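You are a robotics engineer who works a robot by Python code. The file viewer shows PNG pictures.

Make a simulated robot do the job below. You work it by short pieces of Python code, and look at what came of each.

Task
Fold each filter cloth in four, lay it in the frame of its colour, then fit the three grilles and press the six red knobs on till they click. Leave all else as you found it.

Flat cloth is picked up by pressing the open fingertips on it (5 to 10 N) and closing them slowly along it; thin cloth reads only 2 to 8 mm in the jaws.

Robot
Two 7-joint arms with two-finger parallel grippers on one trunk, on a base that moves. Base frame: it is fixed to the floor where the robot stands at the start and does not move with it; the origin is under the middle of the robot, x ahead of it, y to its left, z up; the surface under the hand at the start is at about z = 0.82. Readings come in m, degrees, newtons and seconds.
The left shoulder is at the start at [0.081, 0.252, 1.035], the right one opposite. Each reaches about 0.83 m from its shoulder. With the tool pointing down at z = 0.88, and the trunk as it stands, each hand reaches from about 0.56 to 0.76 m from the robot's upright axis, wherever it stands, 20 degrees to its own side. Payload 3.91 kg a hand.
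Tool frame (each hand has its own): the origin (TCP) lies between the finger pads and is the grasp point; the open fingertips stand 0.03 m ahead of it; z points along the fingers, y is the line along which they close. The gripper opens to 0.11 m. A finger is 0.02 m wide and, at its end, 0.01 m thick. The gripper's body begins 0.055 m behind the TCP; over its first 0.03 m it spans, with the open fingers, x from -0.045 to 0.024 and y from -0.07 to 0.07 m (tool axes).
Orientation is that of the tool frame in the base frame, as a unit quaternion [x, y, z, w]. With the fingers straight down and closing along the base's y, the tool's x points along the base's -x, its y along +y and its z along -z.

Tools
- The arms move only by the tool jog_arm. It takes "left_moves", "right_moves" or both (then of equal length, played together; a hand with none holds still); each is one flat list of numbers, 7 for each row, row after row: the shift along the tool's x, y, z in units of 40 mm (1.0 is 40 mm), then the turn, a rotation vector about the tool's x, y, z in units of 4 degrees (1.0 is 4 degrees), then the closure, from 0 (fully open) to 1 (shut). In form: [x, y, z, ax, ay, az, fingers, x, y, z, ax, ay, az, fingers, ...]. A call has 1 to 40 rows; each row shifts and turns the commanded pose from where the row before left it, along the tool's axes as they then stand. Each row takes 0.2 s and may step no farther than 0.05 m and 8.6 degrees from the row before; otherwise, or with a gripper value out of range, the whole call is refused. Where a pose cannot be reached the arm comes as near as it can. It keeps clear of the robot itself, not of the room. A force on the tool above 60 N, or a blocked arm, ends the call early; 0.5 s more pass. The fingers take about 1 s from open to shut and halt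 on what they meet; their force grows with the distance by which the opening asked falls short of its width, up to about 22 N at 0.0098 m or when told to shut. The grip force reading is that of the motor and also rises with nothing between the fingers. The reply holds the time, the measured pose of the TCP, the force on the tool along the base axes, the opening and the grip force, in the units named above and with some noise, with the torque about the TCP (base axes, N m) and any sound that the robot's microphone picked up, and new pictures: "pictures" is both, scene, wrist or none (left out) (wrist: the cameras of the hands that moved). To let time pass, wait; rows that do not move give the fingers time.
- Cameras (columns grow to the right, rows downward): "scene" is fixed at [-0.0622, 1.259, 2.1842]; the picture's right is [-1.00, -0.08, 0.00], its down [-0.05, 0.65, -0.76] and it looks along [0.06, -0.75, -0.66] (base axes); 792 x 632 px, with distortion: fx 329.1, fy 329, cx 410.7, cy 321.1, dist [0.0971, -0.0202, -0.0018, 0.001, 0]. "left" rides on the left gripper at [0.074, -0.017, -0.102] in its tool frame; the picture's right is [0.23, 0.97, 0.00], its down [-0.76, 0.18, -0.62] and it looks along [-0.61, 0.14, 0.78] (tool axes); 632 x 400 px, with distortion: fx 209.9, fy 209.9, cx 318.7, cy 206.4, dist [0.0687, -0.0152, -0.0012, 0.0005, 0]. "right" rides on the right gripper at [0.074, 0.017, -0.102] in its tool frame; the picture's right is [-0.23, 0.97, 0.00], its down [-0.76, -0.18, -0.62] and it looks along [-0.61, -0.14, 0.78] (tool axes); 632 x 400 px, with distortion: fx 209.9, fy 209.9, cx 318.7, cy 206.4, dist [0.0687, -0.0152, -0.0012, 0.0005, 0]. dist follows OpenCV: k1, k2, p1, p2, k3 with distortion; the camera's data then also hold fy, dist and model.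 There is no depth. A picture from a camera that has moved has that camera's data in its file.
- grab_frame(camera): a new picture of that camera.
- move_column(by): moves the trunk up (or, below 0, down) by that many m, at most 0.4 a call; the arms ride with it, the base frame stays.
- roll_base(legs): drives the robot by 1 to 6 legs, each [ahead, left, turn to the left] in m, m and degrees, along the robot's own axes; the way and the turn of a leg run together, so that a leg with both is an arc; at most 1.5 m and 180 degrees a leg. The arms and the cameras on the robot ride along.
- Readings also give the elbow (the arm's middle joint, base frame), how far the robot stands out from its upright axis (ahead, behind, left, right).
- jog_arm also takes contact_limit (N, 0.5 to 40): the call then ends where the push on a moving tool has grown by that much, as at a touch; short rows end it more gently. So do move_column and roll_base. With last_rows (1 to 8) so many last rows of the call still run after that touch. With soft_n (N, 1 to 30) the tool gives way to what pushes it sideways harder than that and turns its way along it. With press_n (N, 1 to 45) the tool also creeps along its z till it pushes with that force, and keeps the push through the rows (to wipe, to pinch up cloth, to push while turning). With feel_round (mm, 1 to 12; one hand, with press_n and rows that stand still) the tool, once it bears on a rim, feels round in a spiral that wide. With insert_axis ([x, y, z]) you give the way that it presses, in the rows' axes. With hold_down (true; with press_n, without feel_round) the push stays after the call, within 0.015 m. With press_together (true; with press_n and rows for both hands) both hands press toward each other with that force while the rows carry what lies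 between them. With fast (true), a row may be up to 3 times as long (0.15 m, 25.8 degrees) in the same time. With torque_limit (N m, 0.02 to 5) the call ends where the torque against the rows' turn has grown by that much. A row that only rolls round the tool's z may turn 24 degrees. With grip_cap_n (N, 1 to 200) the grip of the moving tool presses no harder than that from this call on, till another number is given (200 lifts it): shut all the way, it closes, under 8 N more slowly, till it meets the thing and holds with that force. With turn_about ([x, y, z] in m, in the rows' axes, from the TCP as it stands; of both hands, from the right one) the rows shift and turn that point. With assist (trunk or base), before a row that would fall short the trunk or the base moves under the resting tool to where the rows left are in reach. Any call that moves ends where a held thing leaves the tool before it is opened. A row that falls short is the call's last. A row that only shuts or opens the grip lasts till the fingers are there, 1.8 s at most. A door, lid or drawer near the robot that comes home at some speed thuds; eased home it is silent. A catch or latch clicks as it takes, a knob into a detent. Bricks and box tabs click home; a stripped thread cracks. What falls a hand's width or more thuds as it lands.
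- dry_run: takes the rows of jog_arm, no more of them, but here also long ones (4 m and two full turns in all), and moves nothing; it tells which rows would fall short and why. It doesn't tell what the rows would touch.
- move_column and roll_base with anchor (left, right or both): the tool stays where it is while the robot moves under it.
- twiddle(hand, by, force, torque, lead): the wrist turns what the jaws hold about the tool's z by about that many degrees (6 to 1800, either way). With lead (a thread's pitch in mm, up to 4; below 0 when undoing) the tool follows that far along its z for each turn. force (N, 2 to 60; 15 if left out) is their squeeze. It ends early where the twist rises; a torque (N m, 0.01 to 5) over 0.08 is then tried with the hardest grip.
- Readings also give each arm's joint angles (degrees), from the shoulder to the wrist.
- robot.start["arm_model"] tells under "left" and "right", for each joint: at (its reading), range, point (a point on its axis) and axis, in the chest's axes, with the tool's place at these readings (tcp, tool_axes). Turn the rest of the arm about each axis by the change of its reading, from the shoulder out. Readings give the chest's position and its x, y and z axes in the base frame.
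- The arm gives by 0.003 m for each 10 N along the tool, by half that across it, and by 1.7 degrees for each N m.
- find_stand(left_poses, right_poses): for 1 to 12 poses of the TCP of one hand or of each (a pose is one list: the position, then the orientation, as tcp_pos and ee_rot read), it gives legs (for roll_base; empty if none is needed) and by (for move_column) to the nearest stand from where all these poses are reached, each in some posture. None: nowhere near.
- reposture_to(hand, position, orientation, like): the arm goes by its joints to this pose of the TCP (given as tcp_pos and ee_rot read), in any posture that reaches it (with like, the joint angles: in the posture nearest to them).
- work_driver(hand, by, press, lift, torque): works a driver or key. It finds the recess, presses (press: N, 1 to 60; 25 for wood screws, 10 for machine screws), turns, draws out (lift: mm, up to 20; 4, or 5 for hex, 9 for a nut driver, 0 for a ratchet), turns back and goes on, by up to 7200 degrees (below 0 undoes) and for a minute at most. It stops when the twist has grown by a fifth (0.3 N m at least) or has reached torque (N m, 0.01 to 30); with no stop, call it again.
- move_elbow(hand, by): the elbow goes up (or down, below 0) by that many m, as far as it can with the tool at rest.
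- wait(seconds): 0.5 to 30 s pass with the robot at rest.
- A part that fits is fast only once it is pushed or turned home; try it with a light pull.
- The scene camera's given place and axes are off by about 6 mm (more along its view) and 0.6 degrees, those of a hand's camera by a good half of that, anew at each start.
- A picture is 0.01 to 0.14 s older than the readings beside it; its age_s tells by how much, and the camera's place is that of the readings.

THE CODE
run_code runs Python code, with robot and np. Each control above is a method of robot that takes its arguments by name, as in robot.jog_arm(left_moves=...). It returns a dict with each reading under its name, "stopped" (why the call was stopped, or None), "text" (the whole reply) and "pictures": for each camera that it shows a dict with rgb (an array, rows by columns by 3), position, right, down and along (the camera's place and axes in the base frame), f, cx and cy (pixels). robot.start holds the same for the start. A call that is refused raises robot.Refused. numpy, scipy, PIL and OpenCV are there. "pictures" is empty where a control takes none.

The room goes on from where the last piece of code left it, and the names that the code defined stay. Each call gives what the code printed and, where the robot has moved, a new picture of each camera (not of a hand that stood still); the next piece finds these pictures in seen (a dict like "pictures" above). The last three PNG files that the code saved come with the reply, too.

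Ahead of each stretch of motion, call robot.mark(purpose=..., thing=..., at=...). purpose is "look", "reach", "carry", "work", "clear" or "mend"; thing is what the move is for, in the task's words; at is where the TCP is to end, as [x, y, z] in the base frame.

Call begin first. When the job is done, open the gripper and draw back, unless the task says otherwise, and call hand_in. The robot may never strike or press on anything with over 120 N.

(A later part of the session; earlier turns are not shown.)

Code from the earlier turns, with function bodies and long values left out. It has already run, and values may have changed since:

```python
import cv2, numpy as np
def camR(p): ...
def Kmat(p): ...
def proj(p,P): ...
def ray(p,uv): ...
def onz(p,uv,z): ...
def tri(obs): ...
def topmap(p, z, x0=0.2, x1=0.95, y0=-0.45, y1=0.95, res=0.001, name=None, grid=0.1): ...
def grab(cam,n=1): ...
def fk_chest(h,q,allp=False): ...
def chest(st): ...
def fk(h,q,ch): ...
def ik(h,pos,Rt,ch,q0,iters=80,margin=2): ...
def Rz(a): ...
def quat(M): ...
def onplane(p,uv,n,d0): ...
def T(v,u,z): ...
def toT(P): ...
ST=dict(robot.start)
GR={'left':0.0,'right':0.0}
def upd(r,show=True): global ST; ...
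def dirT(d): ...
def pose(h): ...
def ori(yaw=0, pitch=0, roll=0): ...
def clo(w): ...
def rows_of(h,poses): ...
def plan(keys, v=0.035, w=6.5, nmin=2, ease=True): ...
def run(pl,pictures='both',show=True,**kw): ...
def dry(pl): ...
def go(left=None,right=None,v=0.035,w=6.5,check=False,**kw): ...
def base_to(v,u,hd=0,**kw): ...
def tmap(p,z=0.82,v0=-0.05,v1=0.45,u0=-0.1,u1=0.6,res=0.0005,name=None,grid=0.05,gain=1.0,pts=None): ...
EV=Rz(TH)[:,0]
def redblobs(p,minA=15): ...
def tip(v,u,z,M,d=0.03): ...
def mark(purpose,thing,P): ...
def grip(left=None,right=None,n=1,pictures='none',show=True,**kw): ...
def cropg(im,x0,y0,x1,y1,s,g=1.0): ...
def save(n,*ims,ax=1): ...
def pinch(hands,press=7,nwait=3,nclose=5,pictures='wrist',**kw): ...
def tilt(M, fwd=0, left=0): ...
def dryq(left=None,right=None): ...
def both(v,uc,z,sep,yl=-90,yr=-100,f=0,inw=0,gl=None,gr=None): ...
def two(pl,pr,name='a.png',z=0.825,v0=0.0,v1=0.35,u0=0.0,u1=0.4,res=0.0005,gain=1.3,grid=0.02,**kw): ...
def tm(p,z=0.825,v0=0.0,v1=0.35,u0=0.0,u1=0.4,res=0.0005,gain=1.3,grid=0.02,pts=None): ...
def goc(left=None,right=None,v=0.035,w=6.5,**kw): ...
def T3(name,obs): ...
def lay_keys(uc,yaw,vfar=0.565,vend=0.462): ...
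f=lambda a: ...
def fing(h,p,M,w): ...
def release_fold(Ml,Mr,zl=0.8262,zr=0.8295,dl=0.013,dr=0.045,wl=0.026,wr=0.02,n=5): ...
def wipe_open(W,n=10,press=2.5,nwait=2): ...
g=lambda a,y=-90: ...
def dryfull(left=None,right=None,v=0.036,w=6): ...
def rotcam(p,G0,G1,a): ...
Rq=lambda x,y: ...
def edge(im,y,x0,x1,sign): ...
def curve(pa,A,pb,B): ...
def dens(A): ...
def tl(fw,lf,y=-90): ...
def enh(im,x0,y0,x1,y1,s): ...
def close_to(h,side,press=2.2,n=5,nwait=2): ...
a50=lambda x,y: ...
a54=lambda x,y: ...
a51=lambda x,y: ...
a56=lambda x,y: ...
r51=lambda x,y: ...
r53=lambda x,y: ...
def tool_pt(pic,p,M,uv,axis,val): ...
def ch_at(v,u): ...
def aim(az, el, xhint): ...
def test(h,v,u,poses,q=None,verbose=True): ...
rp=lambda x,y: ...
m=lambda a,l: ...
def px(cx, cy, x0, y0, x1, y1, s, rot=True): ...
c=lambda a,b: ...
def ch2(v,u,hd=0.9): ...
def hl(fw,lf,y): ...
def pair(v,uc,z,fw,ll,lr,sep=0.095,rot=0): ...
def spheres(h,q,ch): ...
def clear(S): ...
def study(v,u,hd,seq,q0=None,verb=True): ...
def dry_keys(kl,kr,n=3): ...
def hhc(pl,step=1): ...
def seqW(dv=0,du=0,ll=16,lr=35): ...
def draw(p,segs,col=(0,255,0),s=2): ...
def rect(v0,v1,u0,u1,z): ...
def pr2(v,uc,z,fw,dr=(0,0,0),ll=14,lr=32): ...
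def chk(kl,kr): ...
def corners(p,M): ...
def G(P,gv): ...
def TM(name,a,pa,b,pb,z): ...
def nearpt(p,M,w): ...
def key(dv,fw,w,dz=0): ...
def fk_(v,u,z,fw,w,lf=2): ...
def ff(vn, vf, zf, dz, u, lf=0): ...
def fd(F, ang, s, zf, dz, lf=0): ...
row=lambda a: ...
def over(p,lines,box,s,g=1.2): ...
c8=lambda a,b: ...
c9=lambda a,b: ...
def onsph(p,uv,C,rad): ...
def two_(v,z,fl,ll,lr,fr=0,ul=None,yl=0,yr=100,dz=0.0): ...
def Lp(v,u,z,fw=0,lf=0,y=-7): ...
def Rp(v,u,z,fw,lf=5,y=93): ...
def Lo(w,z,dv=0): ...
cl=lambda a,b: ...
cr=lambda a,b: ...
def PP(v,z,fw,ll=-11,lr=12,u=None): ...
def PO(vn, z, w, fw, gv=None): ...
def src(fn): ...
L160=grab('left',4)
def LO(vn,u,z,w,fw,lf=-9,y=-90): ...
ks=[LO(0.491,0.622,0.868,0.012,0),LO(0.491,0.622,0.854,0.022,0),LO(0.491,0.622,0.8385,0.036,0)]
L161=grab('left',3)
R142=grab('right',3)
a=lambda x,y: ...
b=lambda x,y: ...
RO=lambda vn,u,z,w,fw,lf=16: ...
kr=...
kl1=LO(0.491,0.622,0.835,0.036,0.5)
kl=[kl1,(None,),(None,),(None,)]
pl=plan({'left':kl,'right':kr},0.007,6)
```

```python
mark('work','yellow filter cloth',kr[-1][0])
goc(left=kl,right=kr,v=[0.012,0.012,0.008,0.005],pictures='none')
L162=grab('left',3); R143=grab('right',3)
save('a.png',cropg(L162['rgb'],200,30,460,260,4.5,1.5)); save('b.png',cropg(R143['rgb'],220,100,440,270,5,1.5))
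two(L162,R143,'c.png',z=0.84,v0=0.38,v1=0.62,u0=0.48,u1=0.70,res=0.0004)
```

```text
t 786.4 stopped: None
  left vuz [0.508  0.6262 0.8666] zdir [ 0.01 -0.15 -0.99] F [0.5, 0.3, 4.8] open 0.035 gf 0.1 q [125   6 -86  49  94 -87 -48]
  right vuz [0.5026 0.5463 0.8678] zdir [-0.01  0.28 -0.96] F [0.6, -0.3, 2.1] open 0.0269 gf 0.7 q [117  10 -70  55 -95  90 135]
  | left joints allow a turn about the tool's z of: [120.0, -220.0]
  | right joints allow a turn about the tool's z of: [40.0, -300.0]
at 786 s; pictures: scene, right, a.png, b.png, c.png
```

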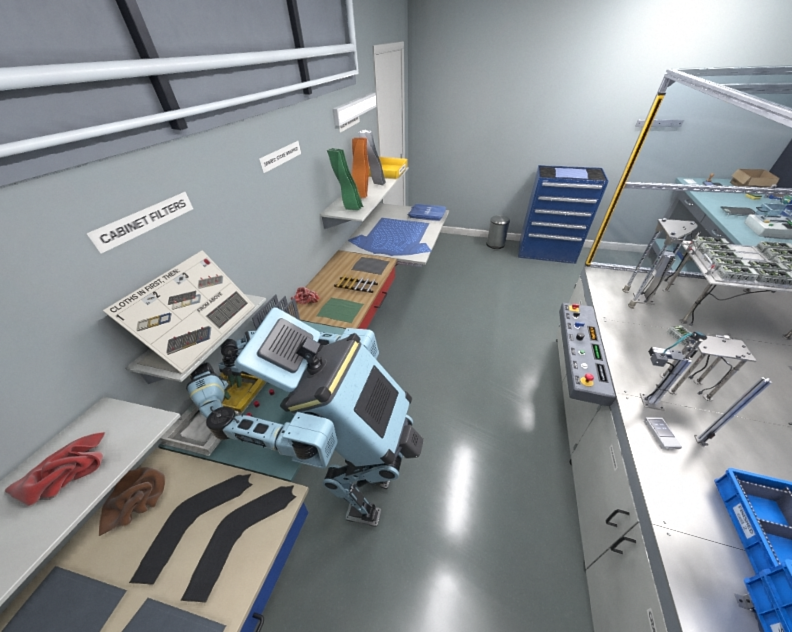

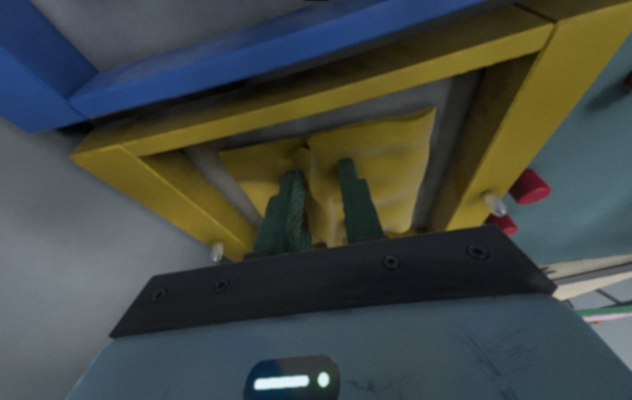

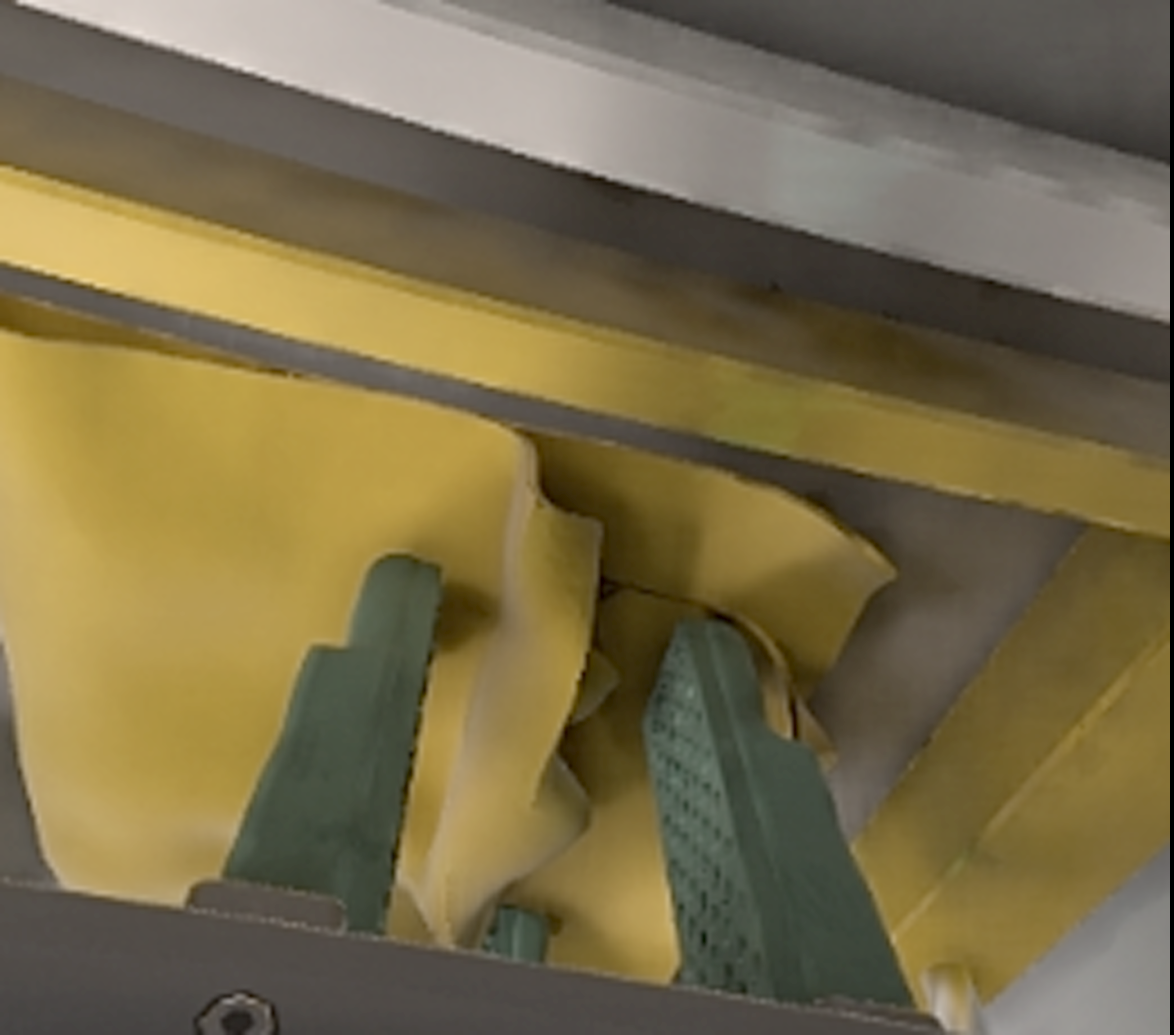

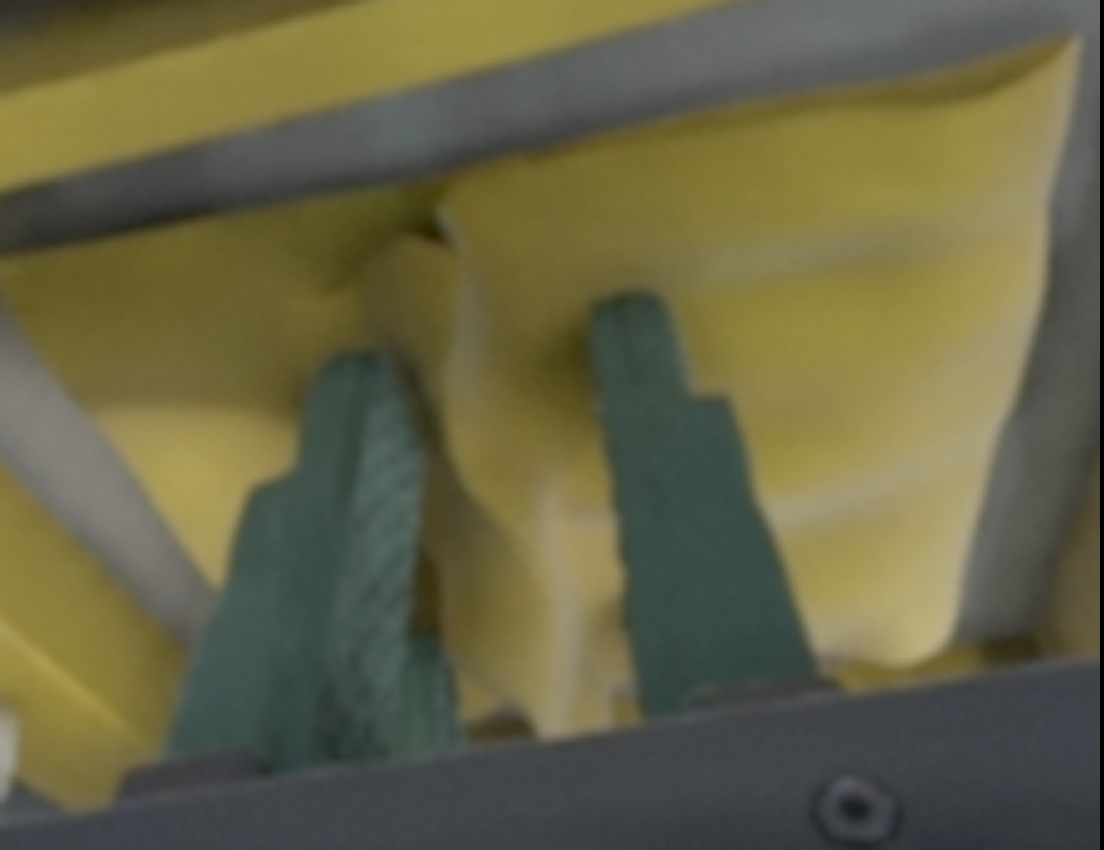

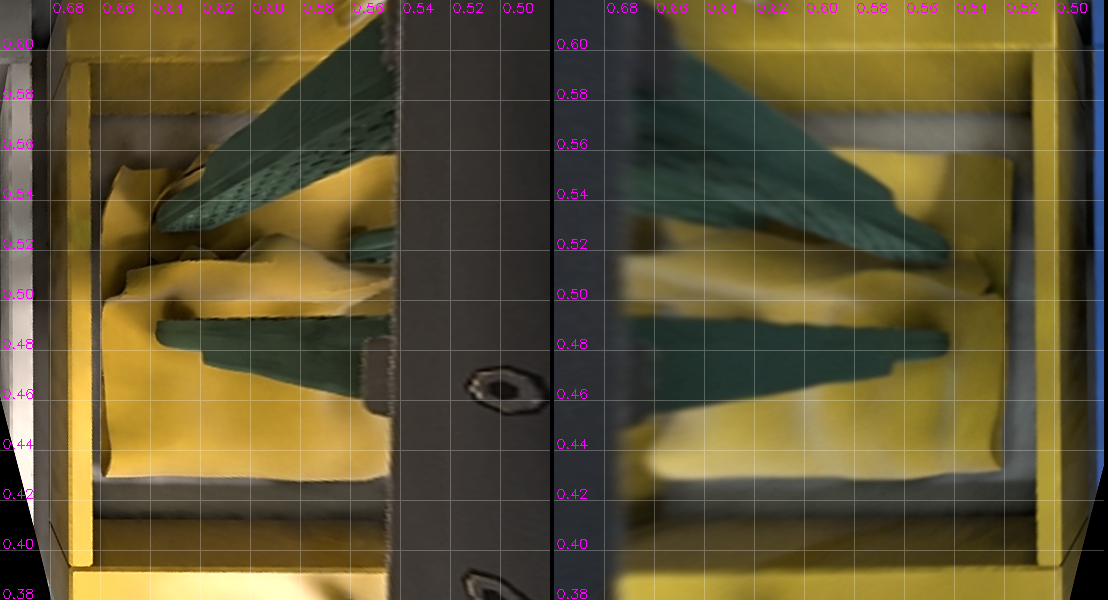

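```python
mark('work','yellow filter cloth',RO(0.489,0.554,0.837,0.054,-0.5)[0])
r=wipe_open({'right':0.054},n=7,press=3.5,nwait=2)
L163=grab('left',3); R144=grab('right',3)
save('a.png',cropg(L163['rgb'],200,30,460,260,4.5,1.5)); save('b.png',cropg(R144['rgb'],190,100,440,270,4.5,1.5))
two(L163,R144,'c.png',z=0.84,v0=0.38,v1=0.62,u0=0.48,u1=0.70,res=0.0004)
```

```text
t 788.5 stopped: None
  left vuz [0.5079 0.626  0.8666] zdir [ 0.01 -0.15 -0.99] F [0.8, -0.3, 4.7] open 0.0347 gf 0.0 q [125   6 -86  49  94 -87 -48]
  right vuz [0.5151 0.5467 0.867 ] zdir [-0.01  0.28 -0.96] F [-0.9, 0.8, 3.6] open 0.0541 gf 0.1 q [118   7 -70  49 -95  90 132]
  | right joints allow a turn about the tool's z of: [40.0, -300.0]
at 789 s; pictures: scene, right, a.png, b.png, c.png
```

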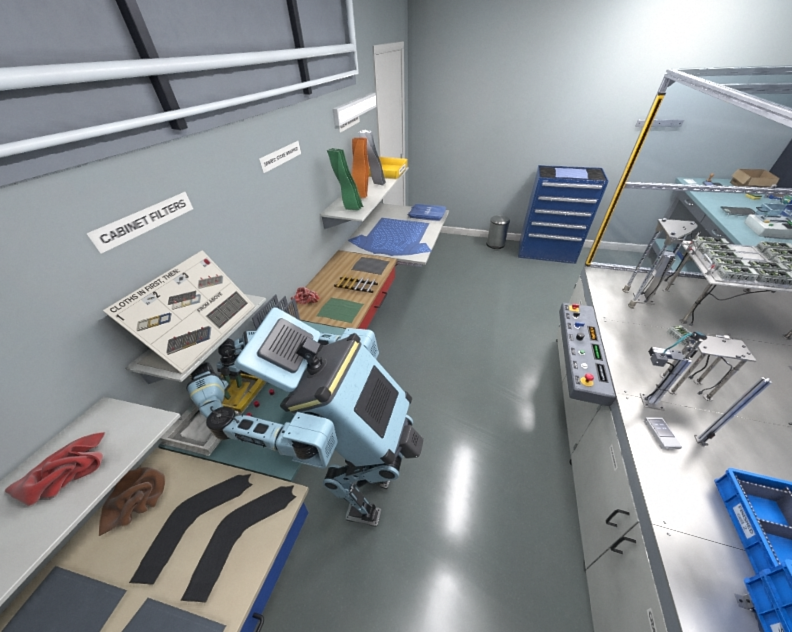

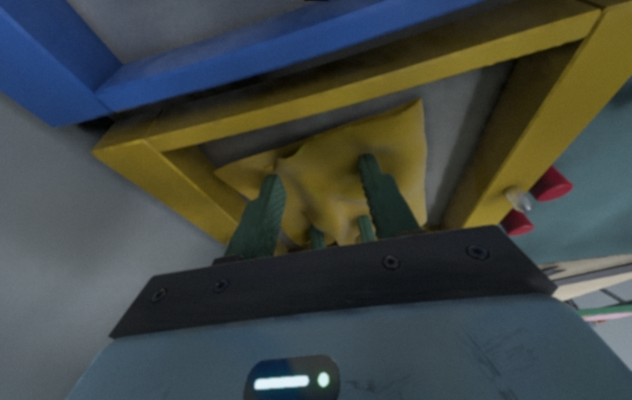

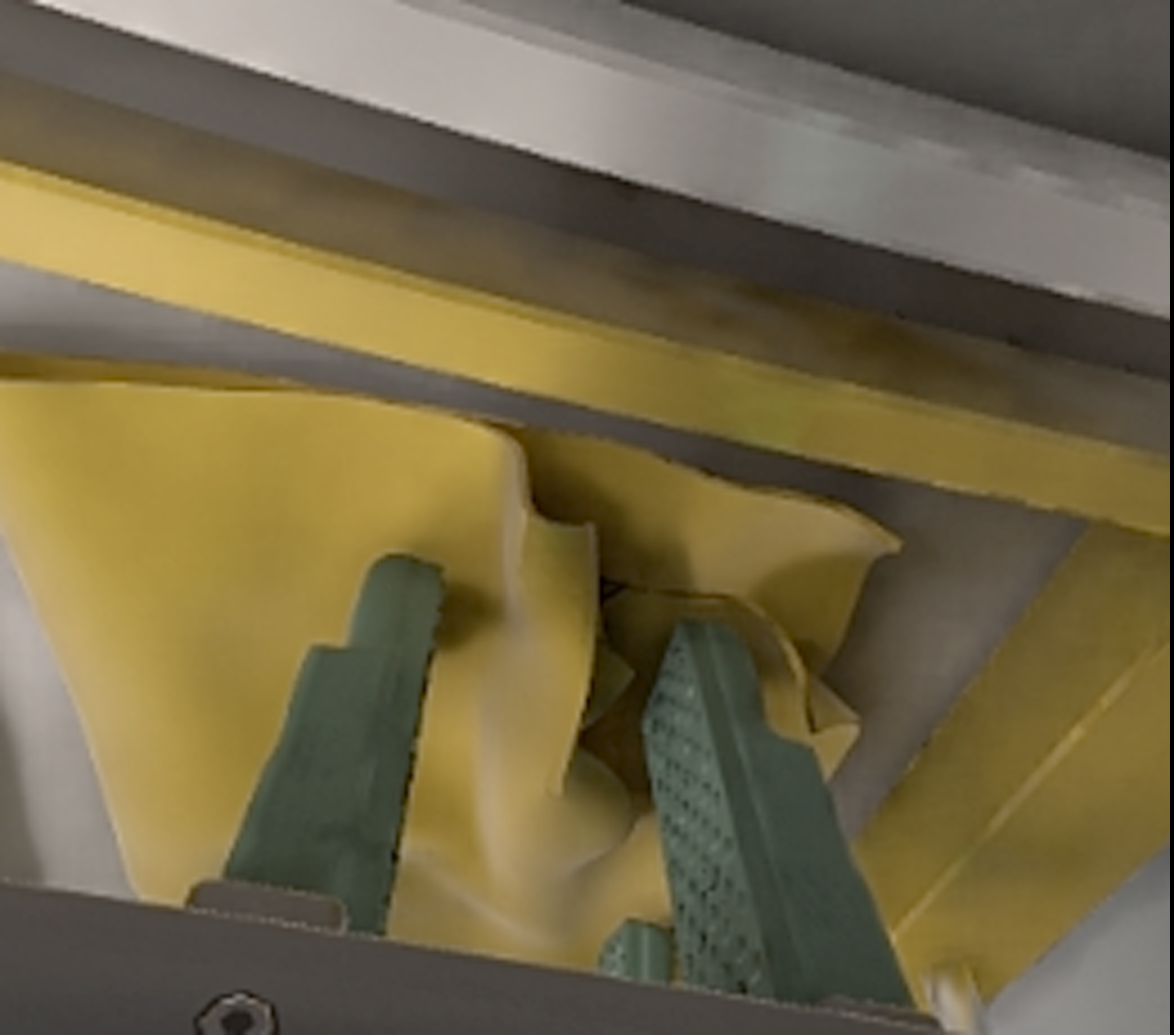

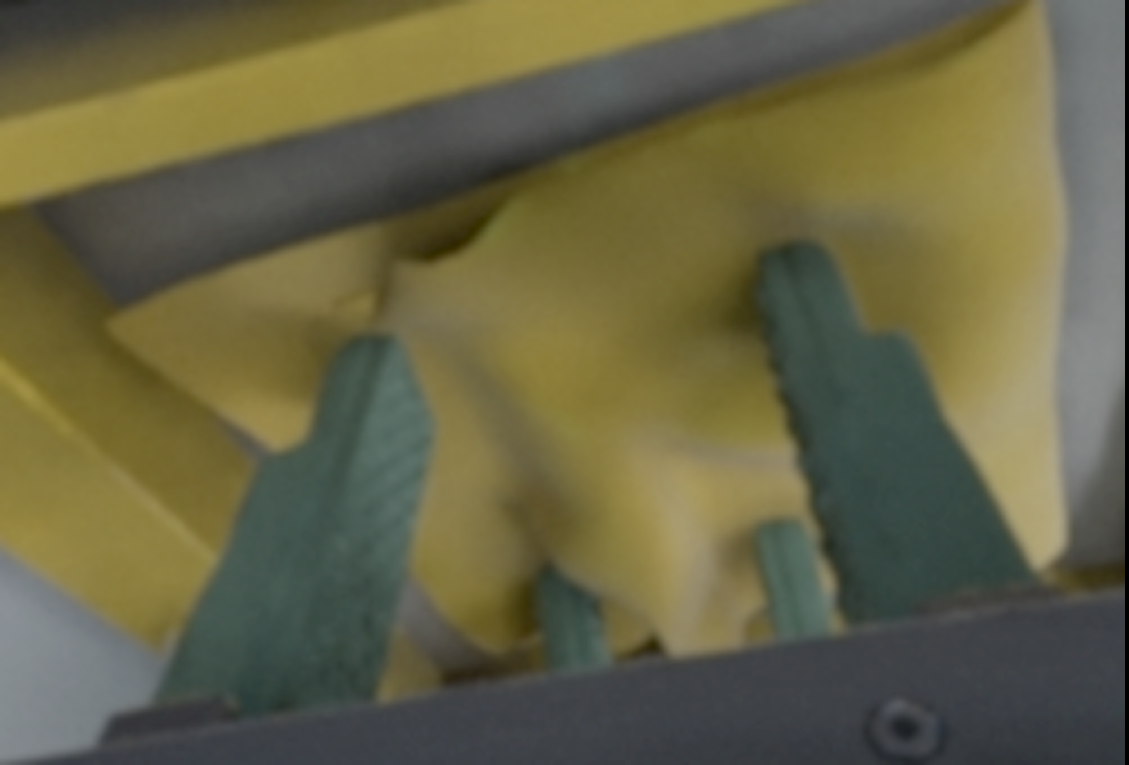

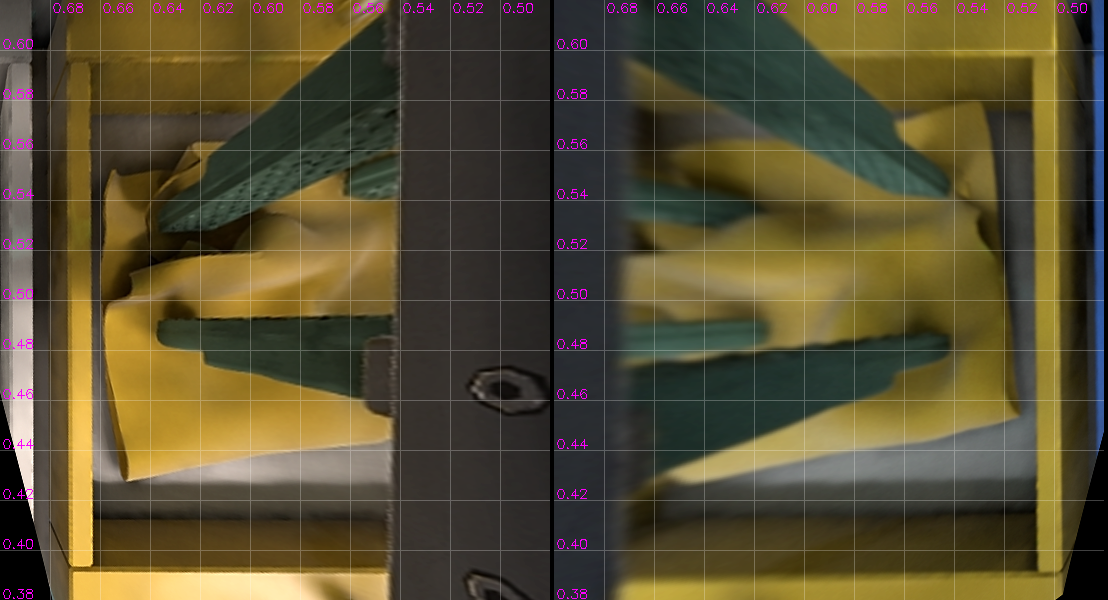

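```python
for i in range(3):
    r=robot.grab_frame(camera='right'); print([k for k in r][:30]) if i==0 else None
for h in('left','right'):
    print(h,dirT(np.array(ST[h+'_force'])).round(2),dirT(np.array(ST[h+'_ft_torque'])).round(3))
    p,M=pose(h); print(np.round(fing(h,p,M,ST[h+'_opening']),4)[[1,3,5,7]])
save('b.png',cropg(R144['rgb'],230,120,360,260,8,1.6))
```

```text
['stopped', 'text', 'taken', 'pictures']
left [ 0.84 -0.14  4.7 ] [ 0.071  0.157 -0.08 ]
[[0.4909 0.6315 0.8353]
 [0.4809 0.6314 0.8352]
 [0.5256 0.6315 0.8357]
 [0.5356 0.6316 0.8358]]
right [-1.04  0.61  3.6 ] [0.006 0.022 0.04 ]
[[0.5418 0.5454 0.8352]
 [0.5518 0.5454 0.8351]
 [0.4877 0.5455 0.8356]
 [0.4777 0.5455 0.8357]]
at 789 s; pictures: b.png
```

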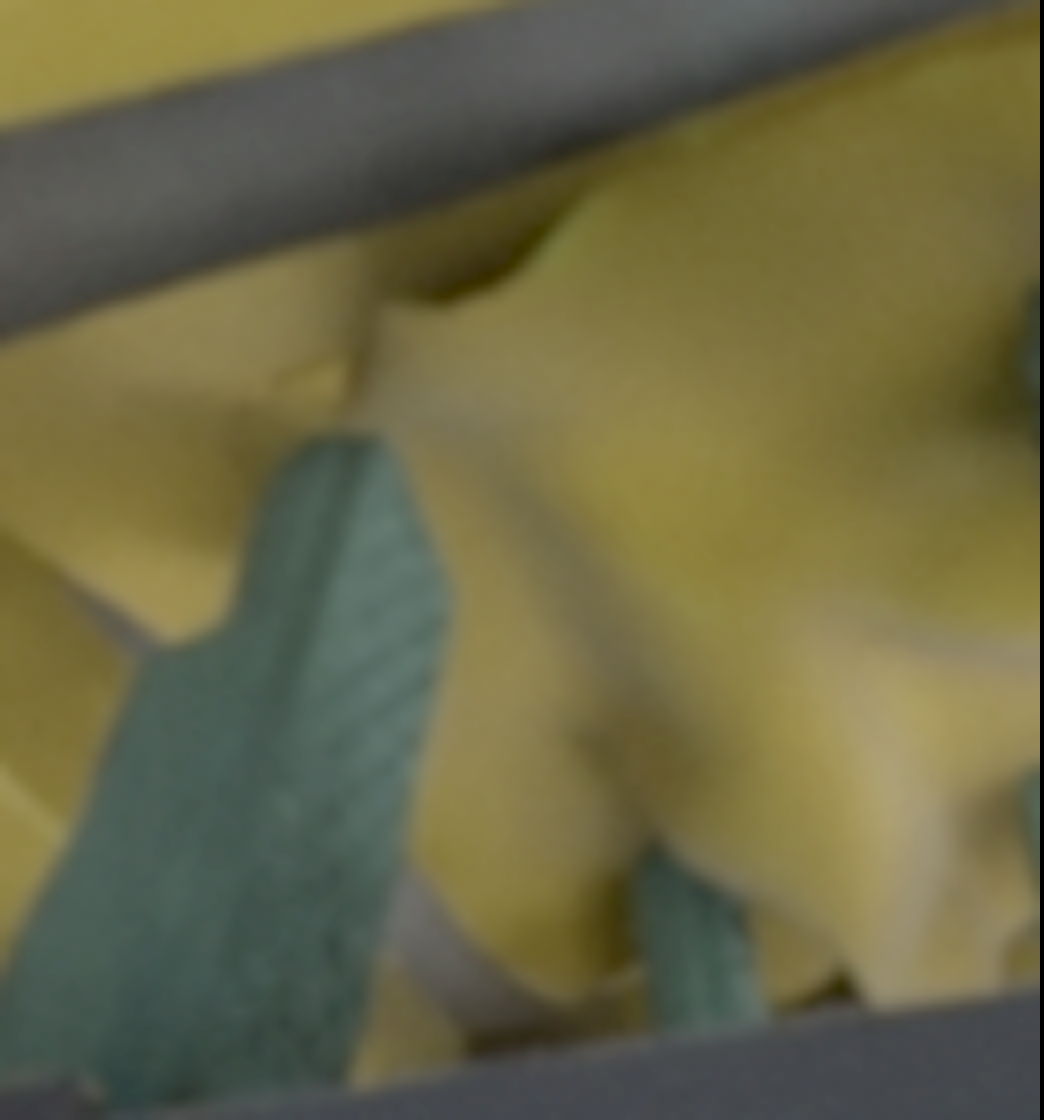

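```python
def lean(h,deg,press,n=3):
    s=1 if h=='right' else -1
    rows=[0,0,0,s*deg/4,0,0,GR[h]]+[0,0,0,0,0,0,GR[h]]*n
    r=robot.jog_arm(pictures='none',press_n=press,**{h+'_moves':[float(x) for x in rows]}); upd(r,False)
    F=dirT(np.array(ST[h+'_force'])); t=dirT(np.array(ST[h+'_ft_torque'])); p,M=pose(h)
    print('F',F.round(2),'tq',t.round(3),'net',round(t[1]+0.03*F[0],3),'fw',round(np.degrees(np.arcsin(dirT(M[:,2])[0])),2),toT(p))
lean('right',0.7,5)
```

```text
F [-0.98  0.32  5.5 ] tq [-0.009  0.1    0.04 ] net 0.071 fw 0.26 [0.5153 0.5467 0.8666]
at 790 s; pictures: scene
```

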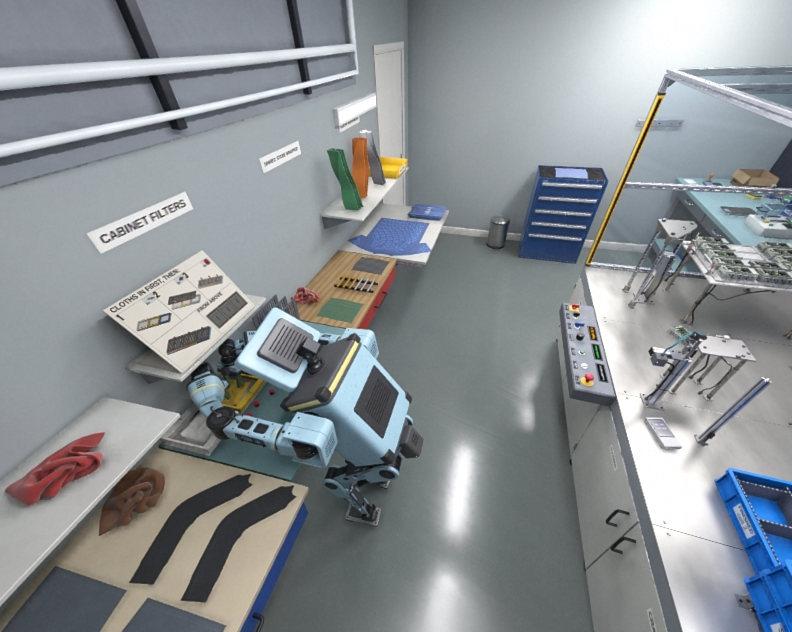

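```python
lean('right',0.7,6)
```

```text
F [-0.53  0.1   5.8 ] tq [-0.034  0.177  0.06 ] net 0.161 fw 0.77 [0.5152 0.5468 0.8666]
at 791 s; pictures: scene
```

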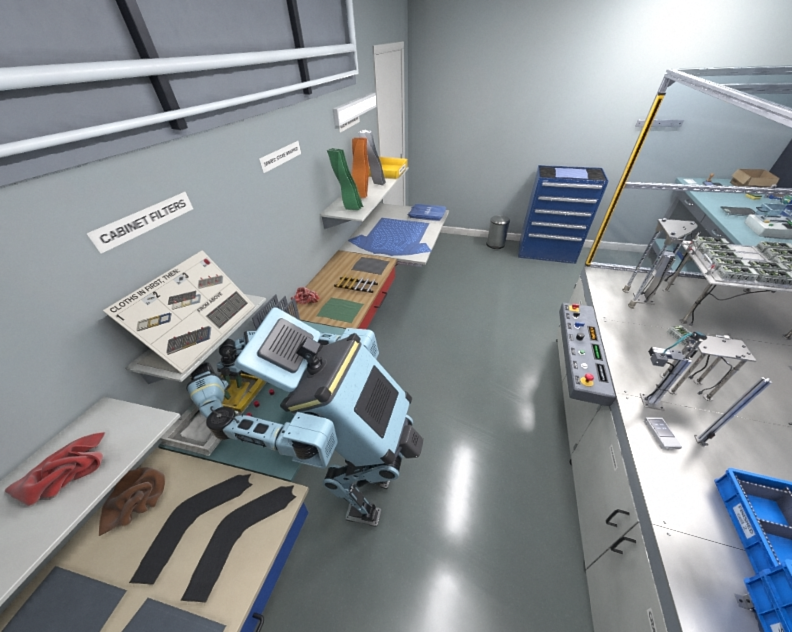

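```python
def spread(h,w1,keep='far',press=6,n=5,nwait=0):
    s=(1 if h=='right' else -1)*(1 if keep=='far' else -1); w0=ST[h+'_opening']; rows=[0,0,0,0,0,0,GR[h]]*nwait
    for i in range(n): rows+=[0,s*(w1-w0)/n/2/0.04,0,0,0,0,clo(w0+(w1-w0)*(i+1)/n)]
    GR[h]=clo(w1); r=robot.jog_arm(pictures='none',press_n=press,**{h+'_moves':[float(x) for x in rows]}); upd(r)
    F=dirT(np.array(ST[h+'_force'])); t=dirT(np.array(ST[h+'_ft_torque'])); print('net',round(t[1]+0.03*F[0],3))
mark('work','yellow filter cloth',pose('right')[0]-0.01*EV)
spread('right',0.074,'far',6,6)
L164=grab('left',3); R145=grab('right',3)
save('a.png',cropg(L164['rgb'],200,30,460,260,4.5,1.5)); save('b.png',cropg(R145['rgb'],190,100,440,270,4.5,1.5))
two(L164,R145,'c.png',z=0.84,v0=0.38,v1=0.62,u0=0.48,u1=0.70,res=0.0004)
```

```text
t 792.0 stopped: None
  left vuz [0.5077 0.6259 0.8666] zdir [ 0.01 -0.15 -0.99] F [0.1, -0.5, 4.0] open 0.035 gf 0.0 q [125   6 -86  49  94 -87 -48]
  right vuz [0.5064 0.5469 0.8666] zdir [ 0.01  0.28 -0.96] F [1.9, -0.1, 5.7] open 0.0734 gf 0.1 q [117  10 -70  55 -95  89 135]
  | right joints allow a turn about the tool's z of: [40.0, -300.0]
net 0.255
at 792 s; pictures: scene, right, a.png, b.png, c.png
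```

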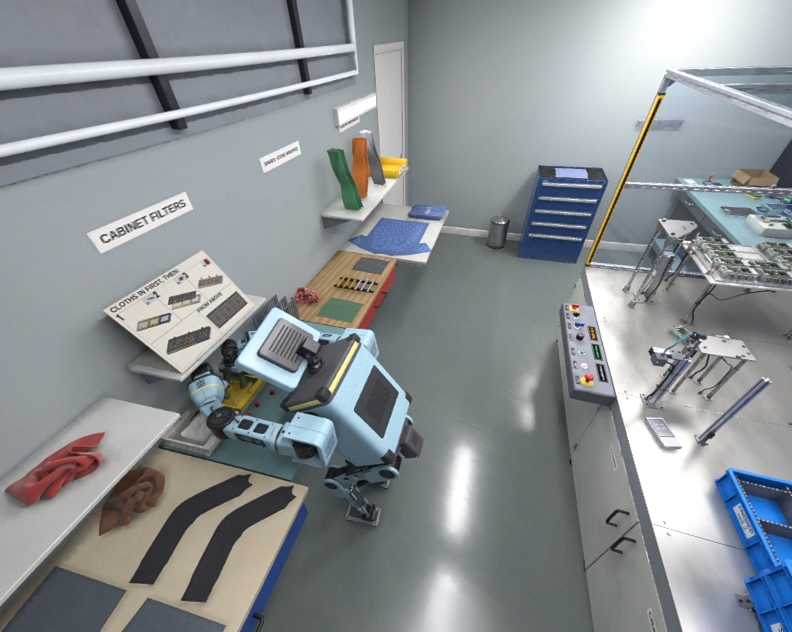

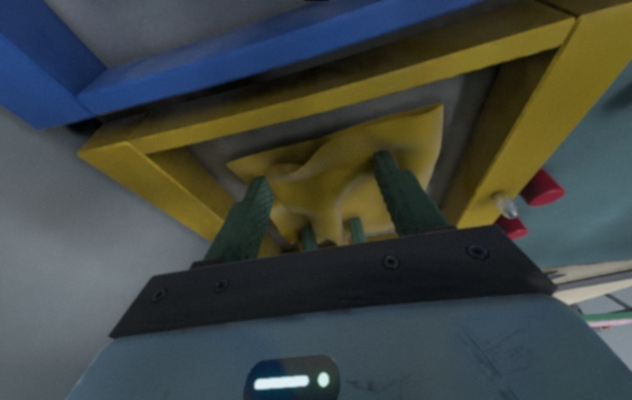

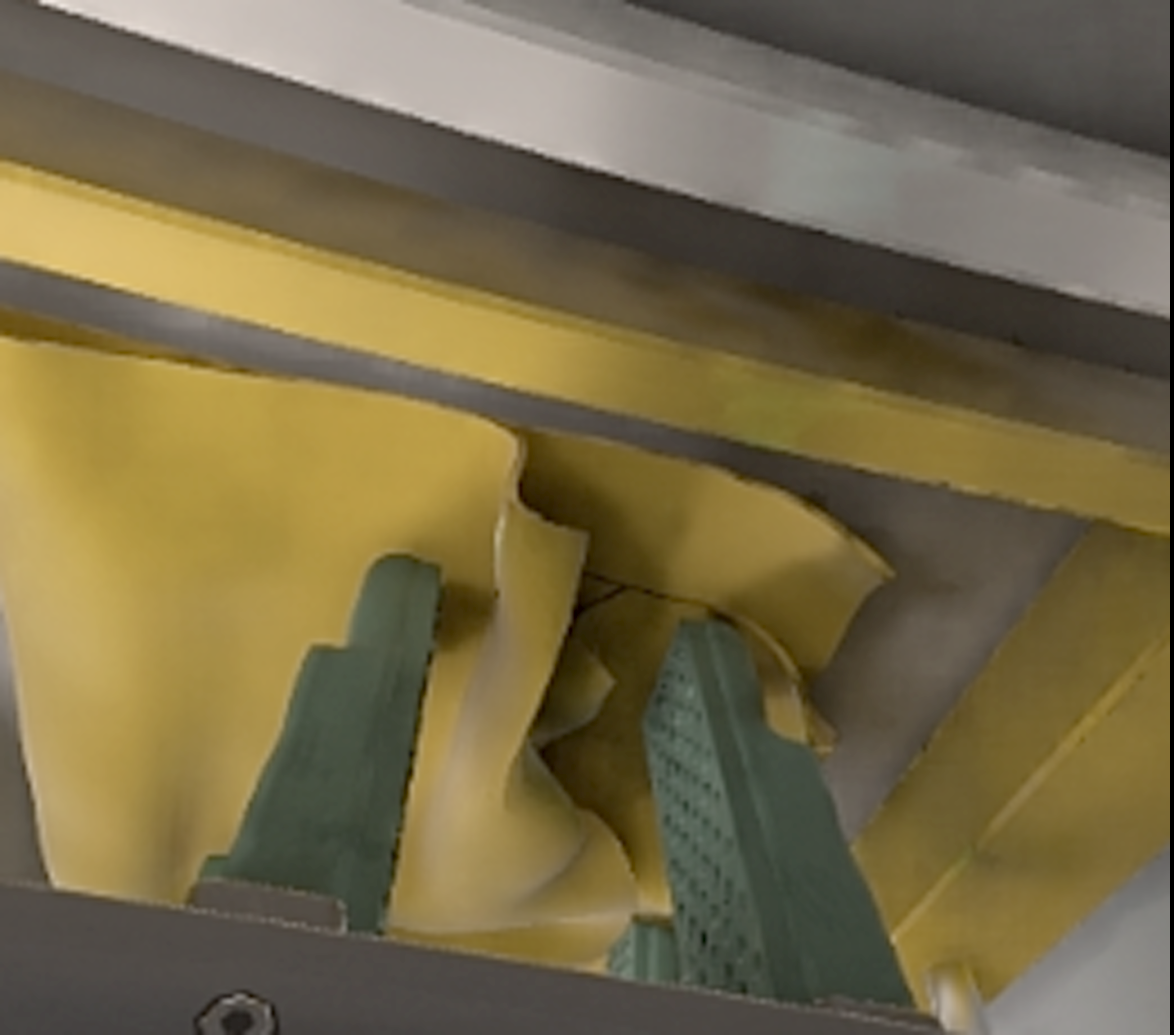

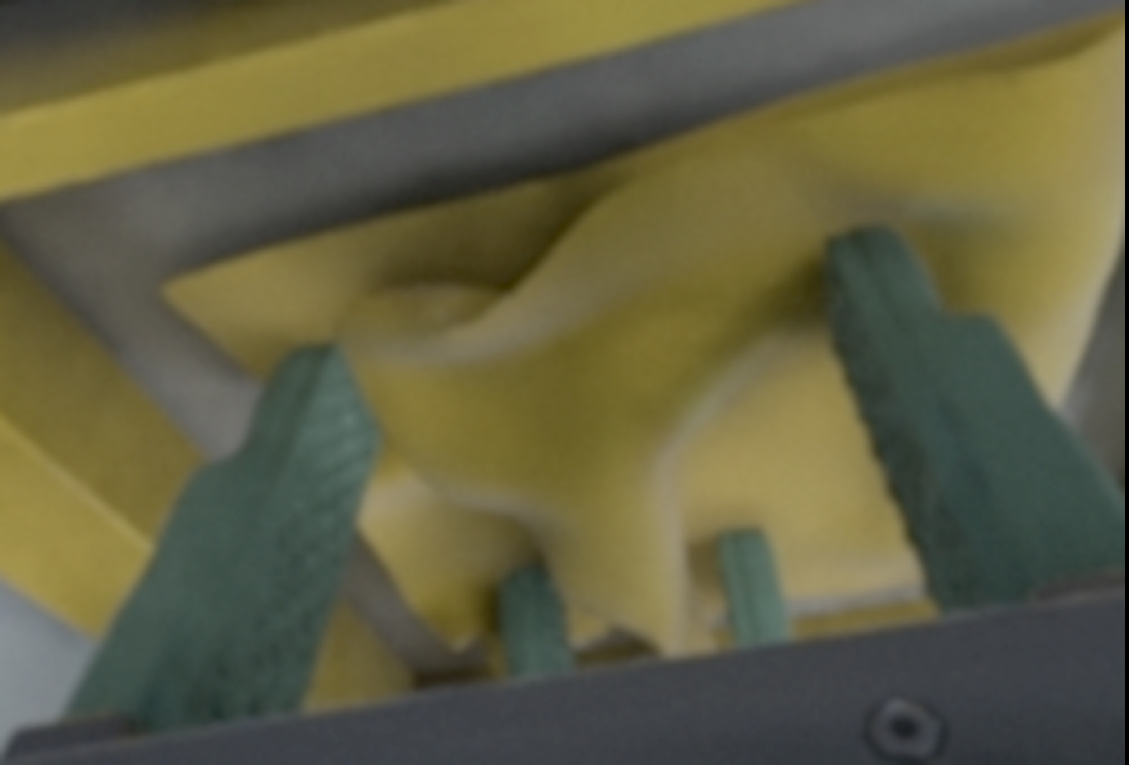

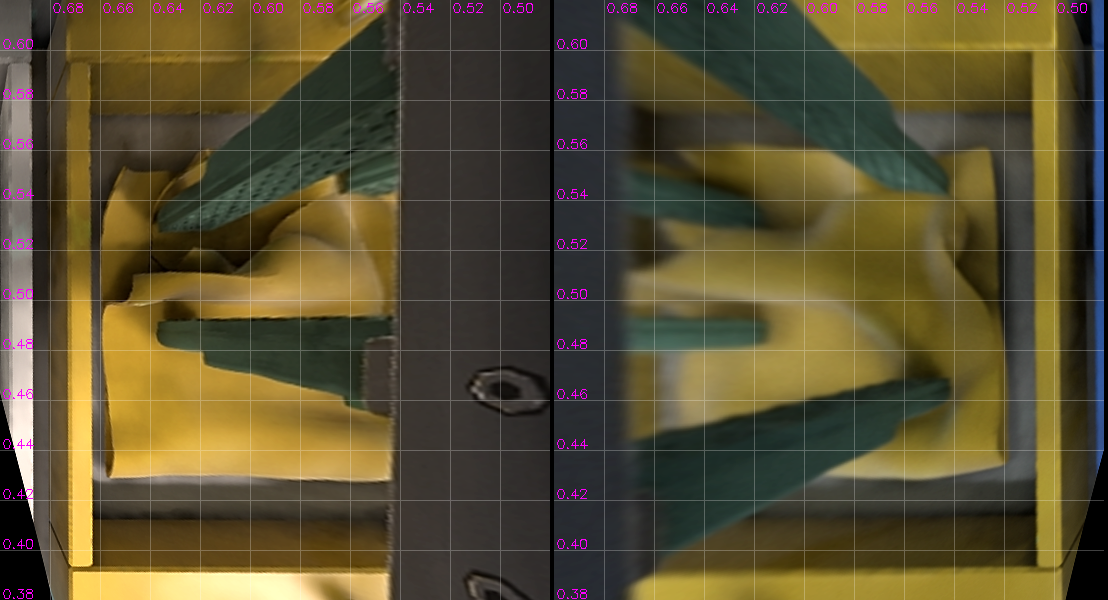

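```python
ks=[LO(0.491,0.620,0.843,0.034,0),LO(0.491,0.615,0.843,0.022,-1),LO(0.491,0.615,0.8375,0.022,-1)]
pl=plan({'left':ks,'right':[(None,)]*3},0.007,6); print(len(pl['left']),min(hhc(pl,2)))
mark('work','yellow filter cloth',ks[-1][0])
goc(left=ks,v=[0.008,0.004,0.004],pictures='none')
F=dirT(np.array(ST['left_force'])); t=dirT(np.array(ST['left_ft_torque'])); print(F,t,'net',t[1]+0.03*F[0])
L165=grab('left',3); R146=grab('right',3)
save('a.png',cropg(L165['rgb'],230,70,430,260,6,1.6))
two(L165,R146,'c.png',z=0.84,v0=0.38,v1=0.62,u0=0.48,u1=0.70,res=0.0004)
```

```text
5 (0.014, 9, 10)
t 793.6 stopped: None
  left vuz [0.5028 0.6195 0.8664] zdir [-0.02 -0.16 -0.99] F [-0.2, -0.2, 2.1] open 0.0224 gf 0.0 q [124   5 -86  48  95 -88 -48]
  right vuz [0.5063 0.5467 0.8665] zdir [ 0.01  0.28 -0.96] F [1.8, 0.0, 7.1] open 0.0734 gf 0.1 q [117  10 -70  55 -95  89 135]
  | left joints allow a turn about the tool's z of: [120.0, -220.0]
[-0.1582 -0.2345  2.1   ] [ 0.1317  0.0562 -0.08  ] net 0.051417165727719476
at 794 s; pictures: scene, left, a.png, c.png
```

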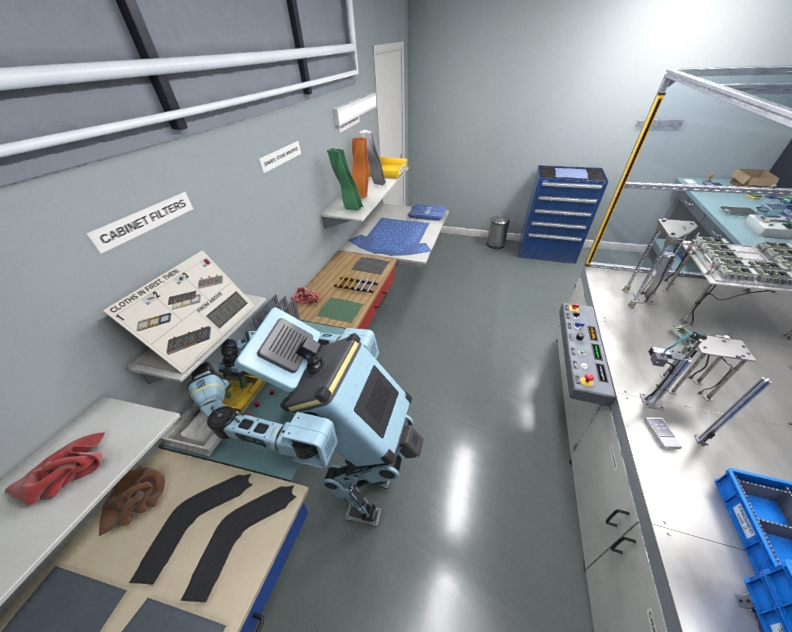

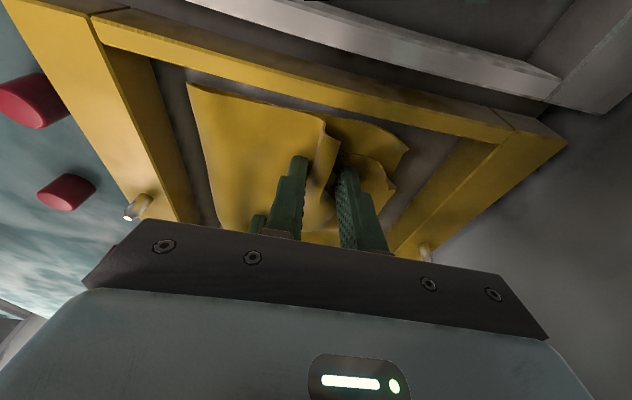

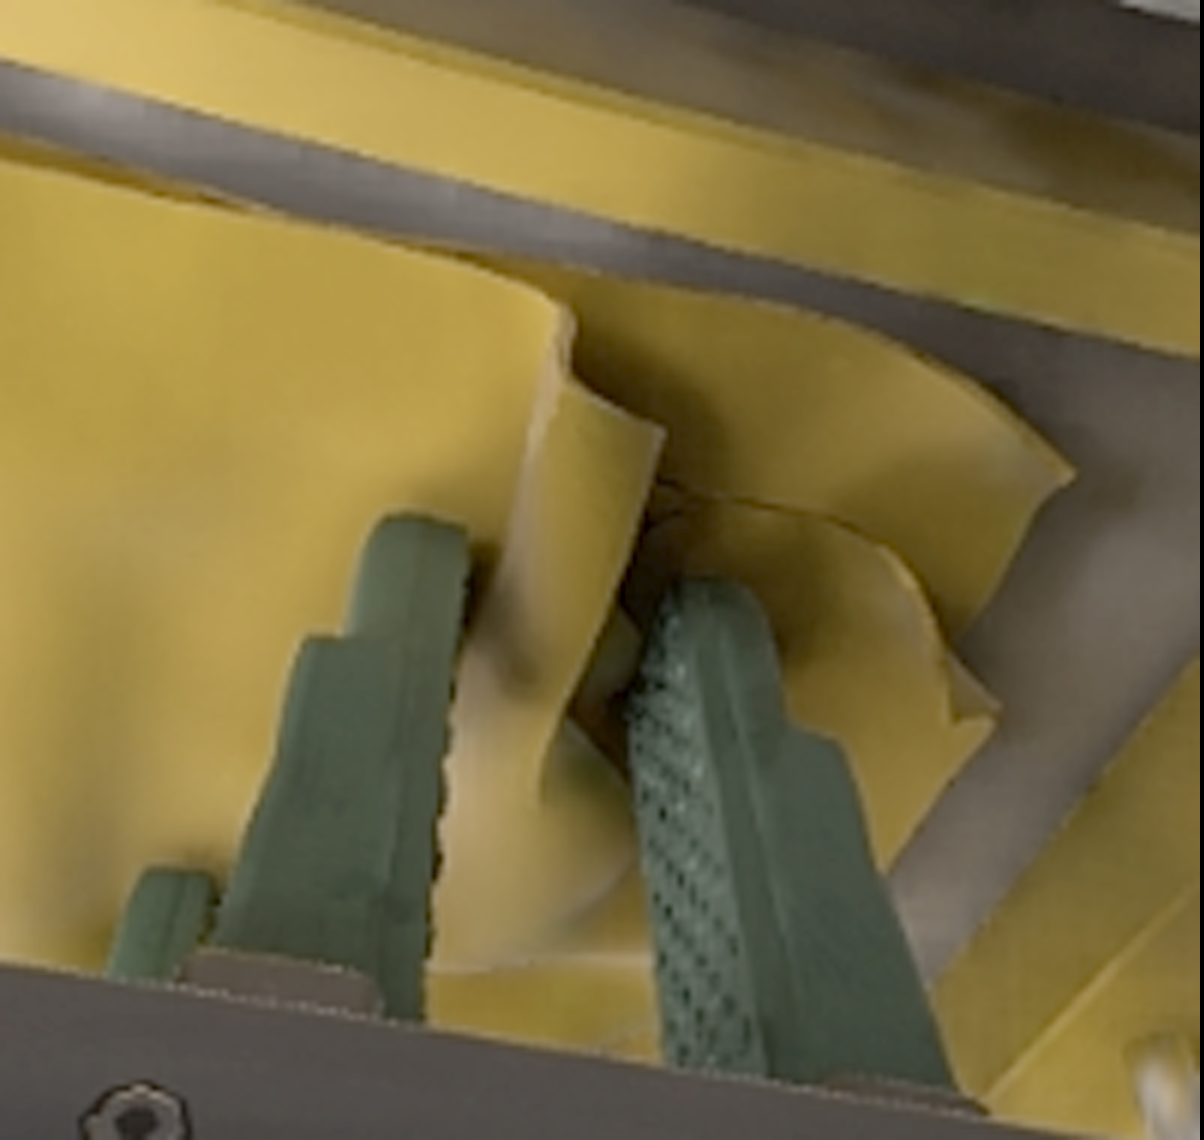

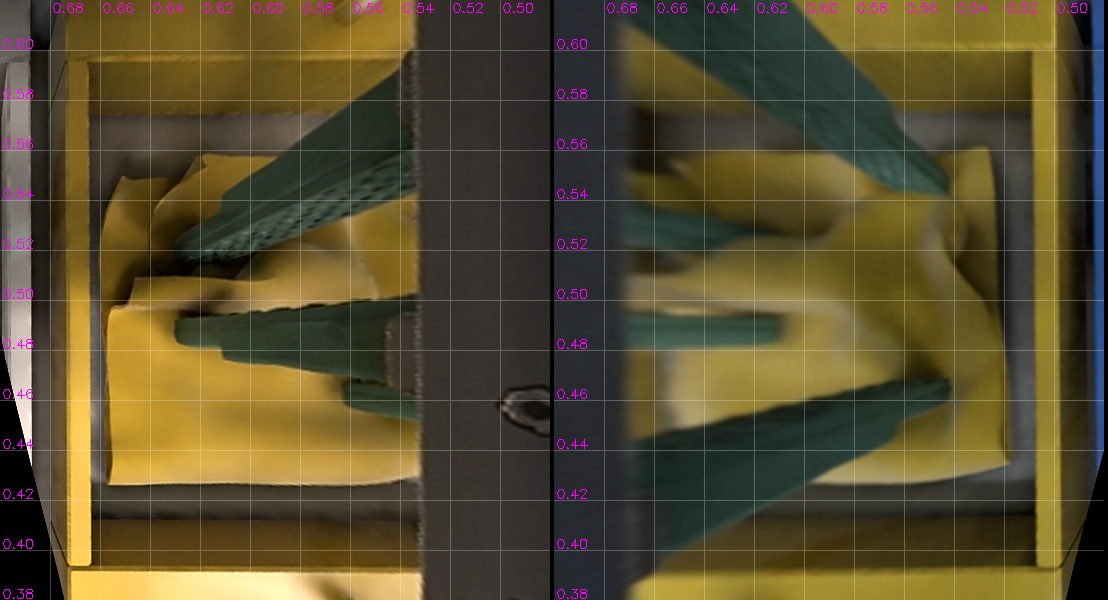

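```python
lean('left',1.6,6)
```

```text
F [ 0.68 -0.38  5.8 ] tq [ 0.075  0.137 -0.09 ] net 0.157 fw 0.52 [0.5029 0.6197 0.8664]
at 795 s; pictures: scene
```

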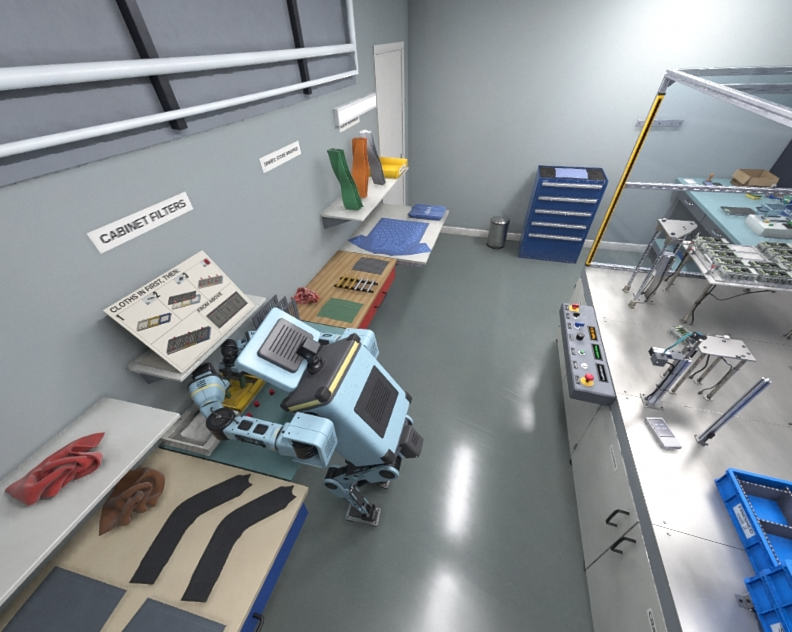

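```python
def spread(h,w1,keep='far',press=6,n=5,dfw=0):
    sg=(1 if h=='right' else -1); s=sg*(1 if keep=='far' else -1); w0=ST[h+'_opening']; rows=[]
    for i in range(n): rows+=[0,s*(w1-w0)/n/2/0.04,0,sg*dfw/4 if i==0 else 0,0,0,clo(w0+(w1-w0)*(i+1)/n)]
    GR[h]=clo(w1); r=robot.jog_arm(pictures='none',press_n=press,**{h+'_moves':[float(x) for x in rows]}); upd(r)
    F=dirT(np.array(ST[h+'_force'])); t=dirT(np.array(ST[h+'_ft_torque'])); print('net',round(t[1]+0.03*F[0],3))
mark('work','yellow filter cloth',pose('left')[0]+0.011*EV)
spread('left',0.044,'near',6,6,-0.5)
L166=grab('left',3); R147=grab('right',3)
save('a.png',cropg(L166['rgb'],230,70,430,260,6,1.6))
two(L166,R147,'c.png',z=0.84,v0=0.38,v1=0.62,u0=0.48,u1=0.70,res=0.0004)
```

```text
t 796.6 stopped: None
  left vuz [0.5123 0.6193 0.866 ] zdir [-0.   -0.16 -0.99] F [-1.6, -0.1, 5.7] open 0.0445 gf 0.1 q [124   3 -85  44  94 -88 -50]
  right vuz [0.5059 0.5467 0.8665] zdir [ 0.01  0.28 -0.96] F [1.7, -0.3, 7.2] open 0.0734 gf 0.0 q [117  10 -70  55 -95  89 135]
  | left joints allow a turn about the tool's z of: [120.0, -220.0]
net 0.2
at 797 s; pictures: scene, left, a.png, c.png
```

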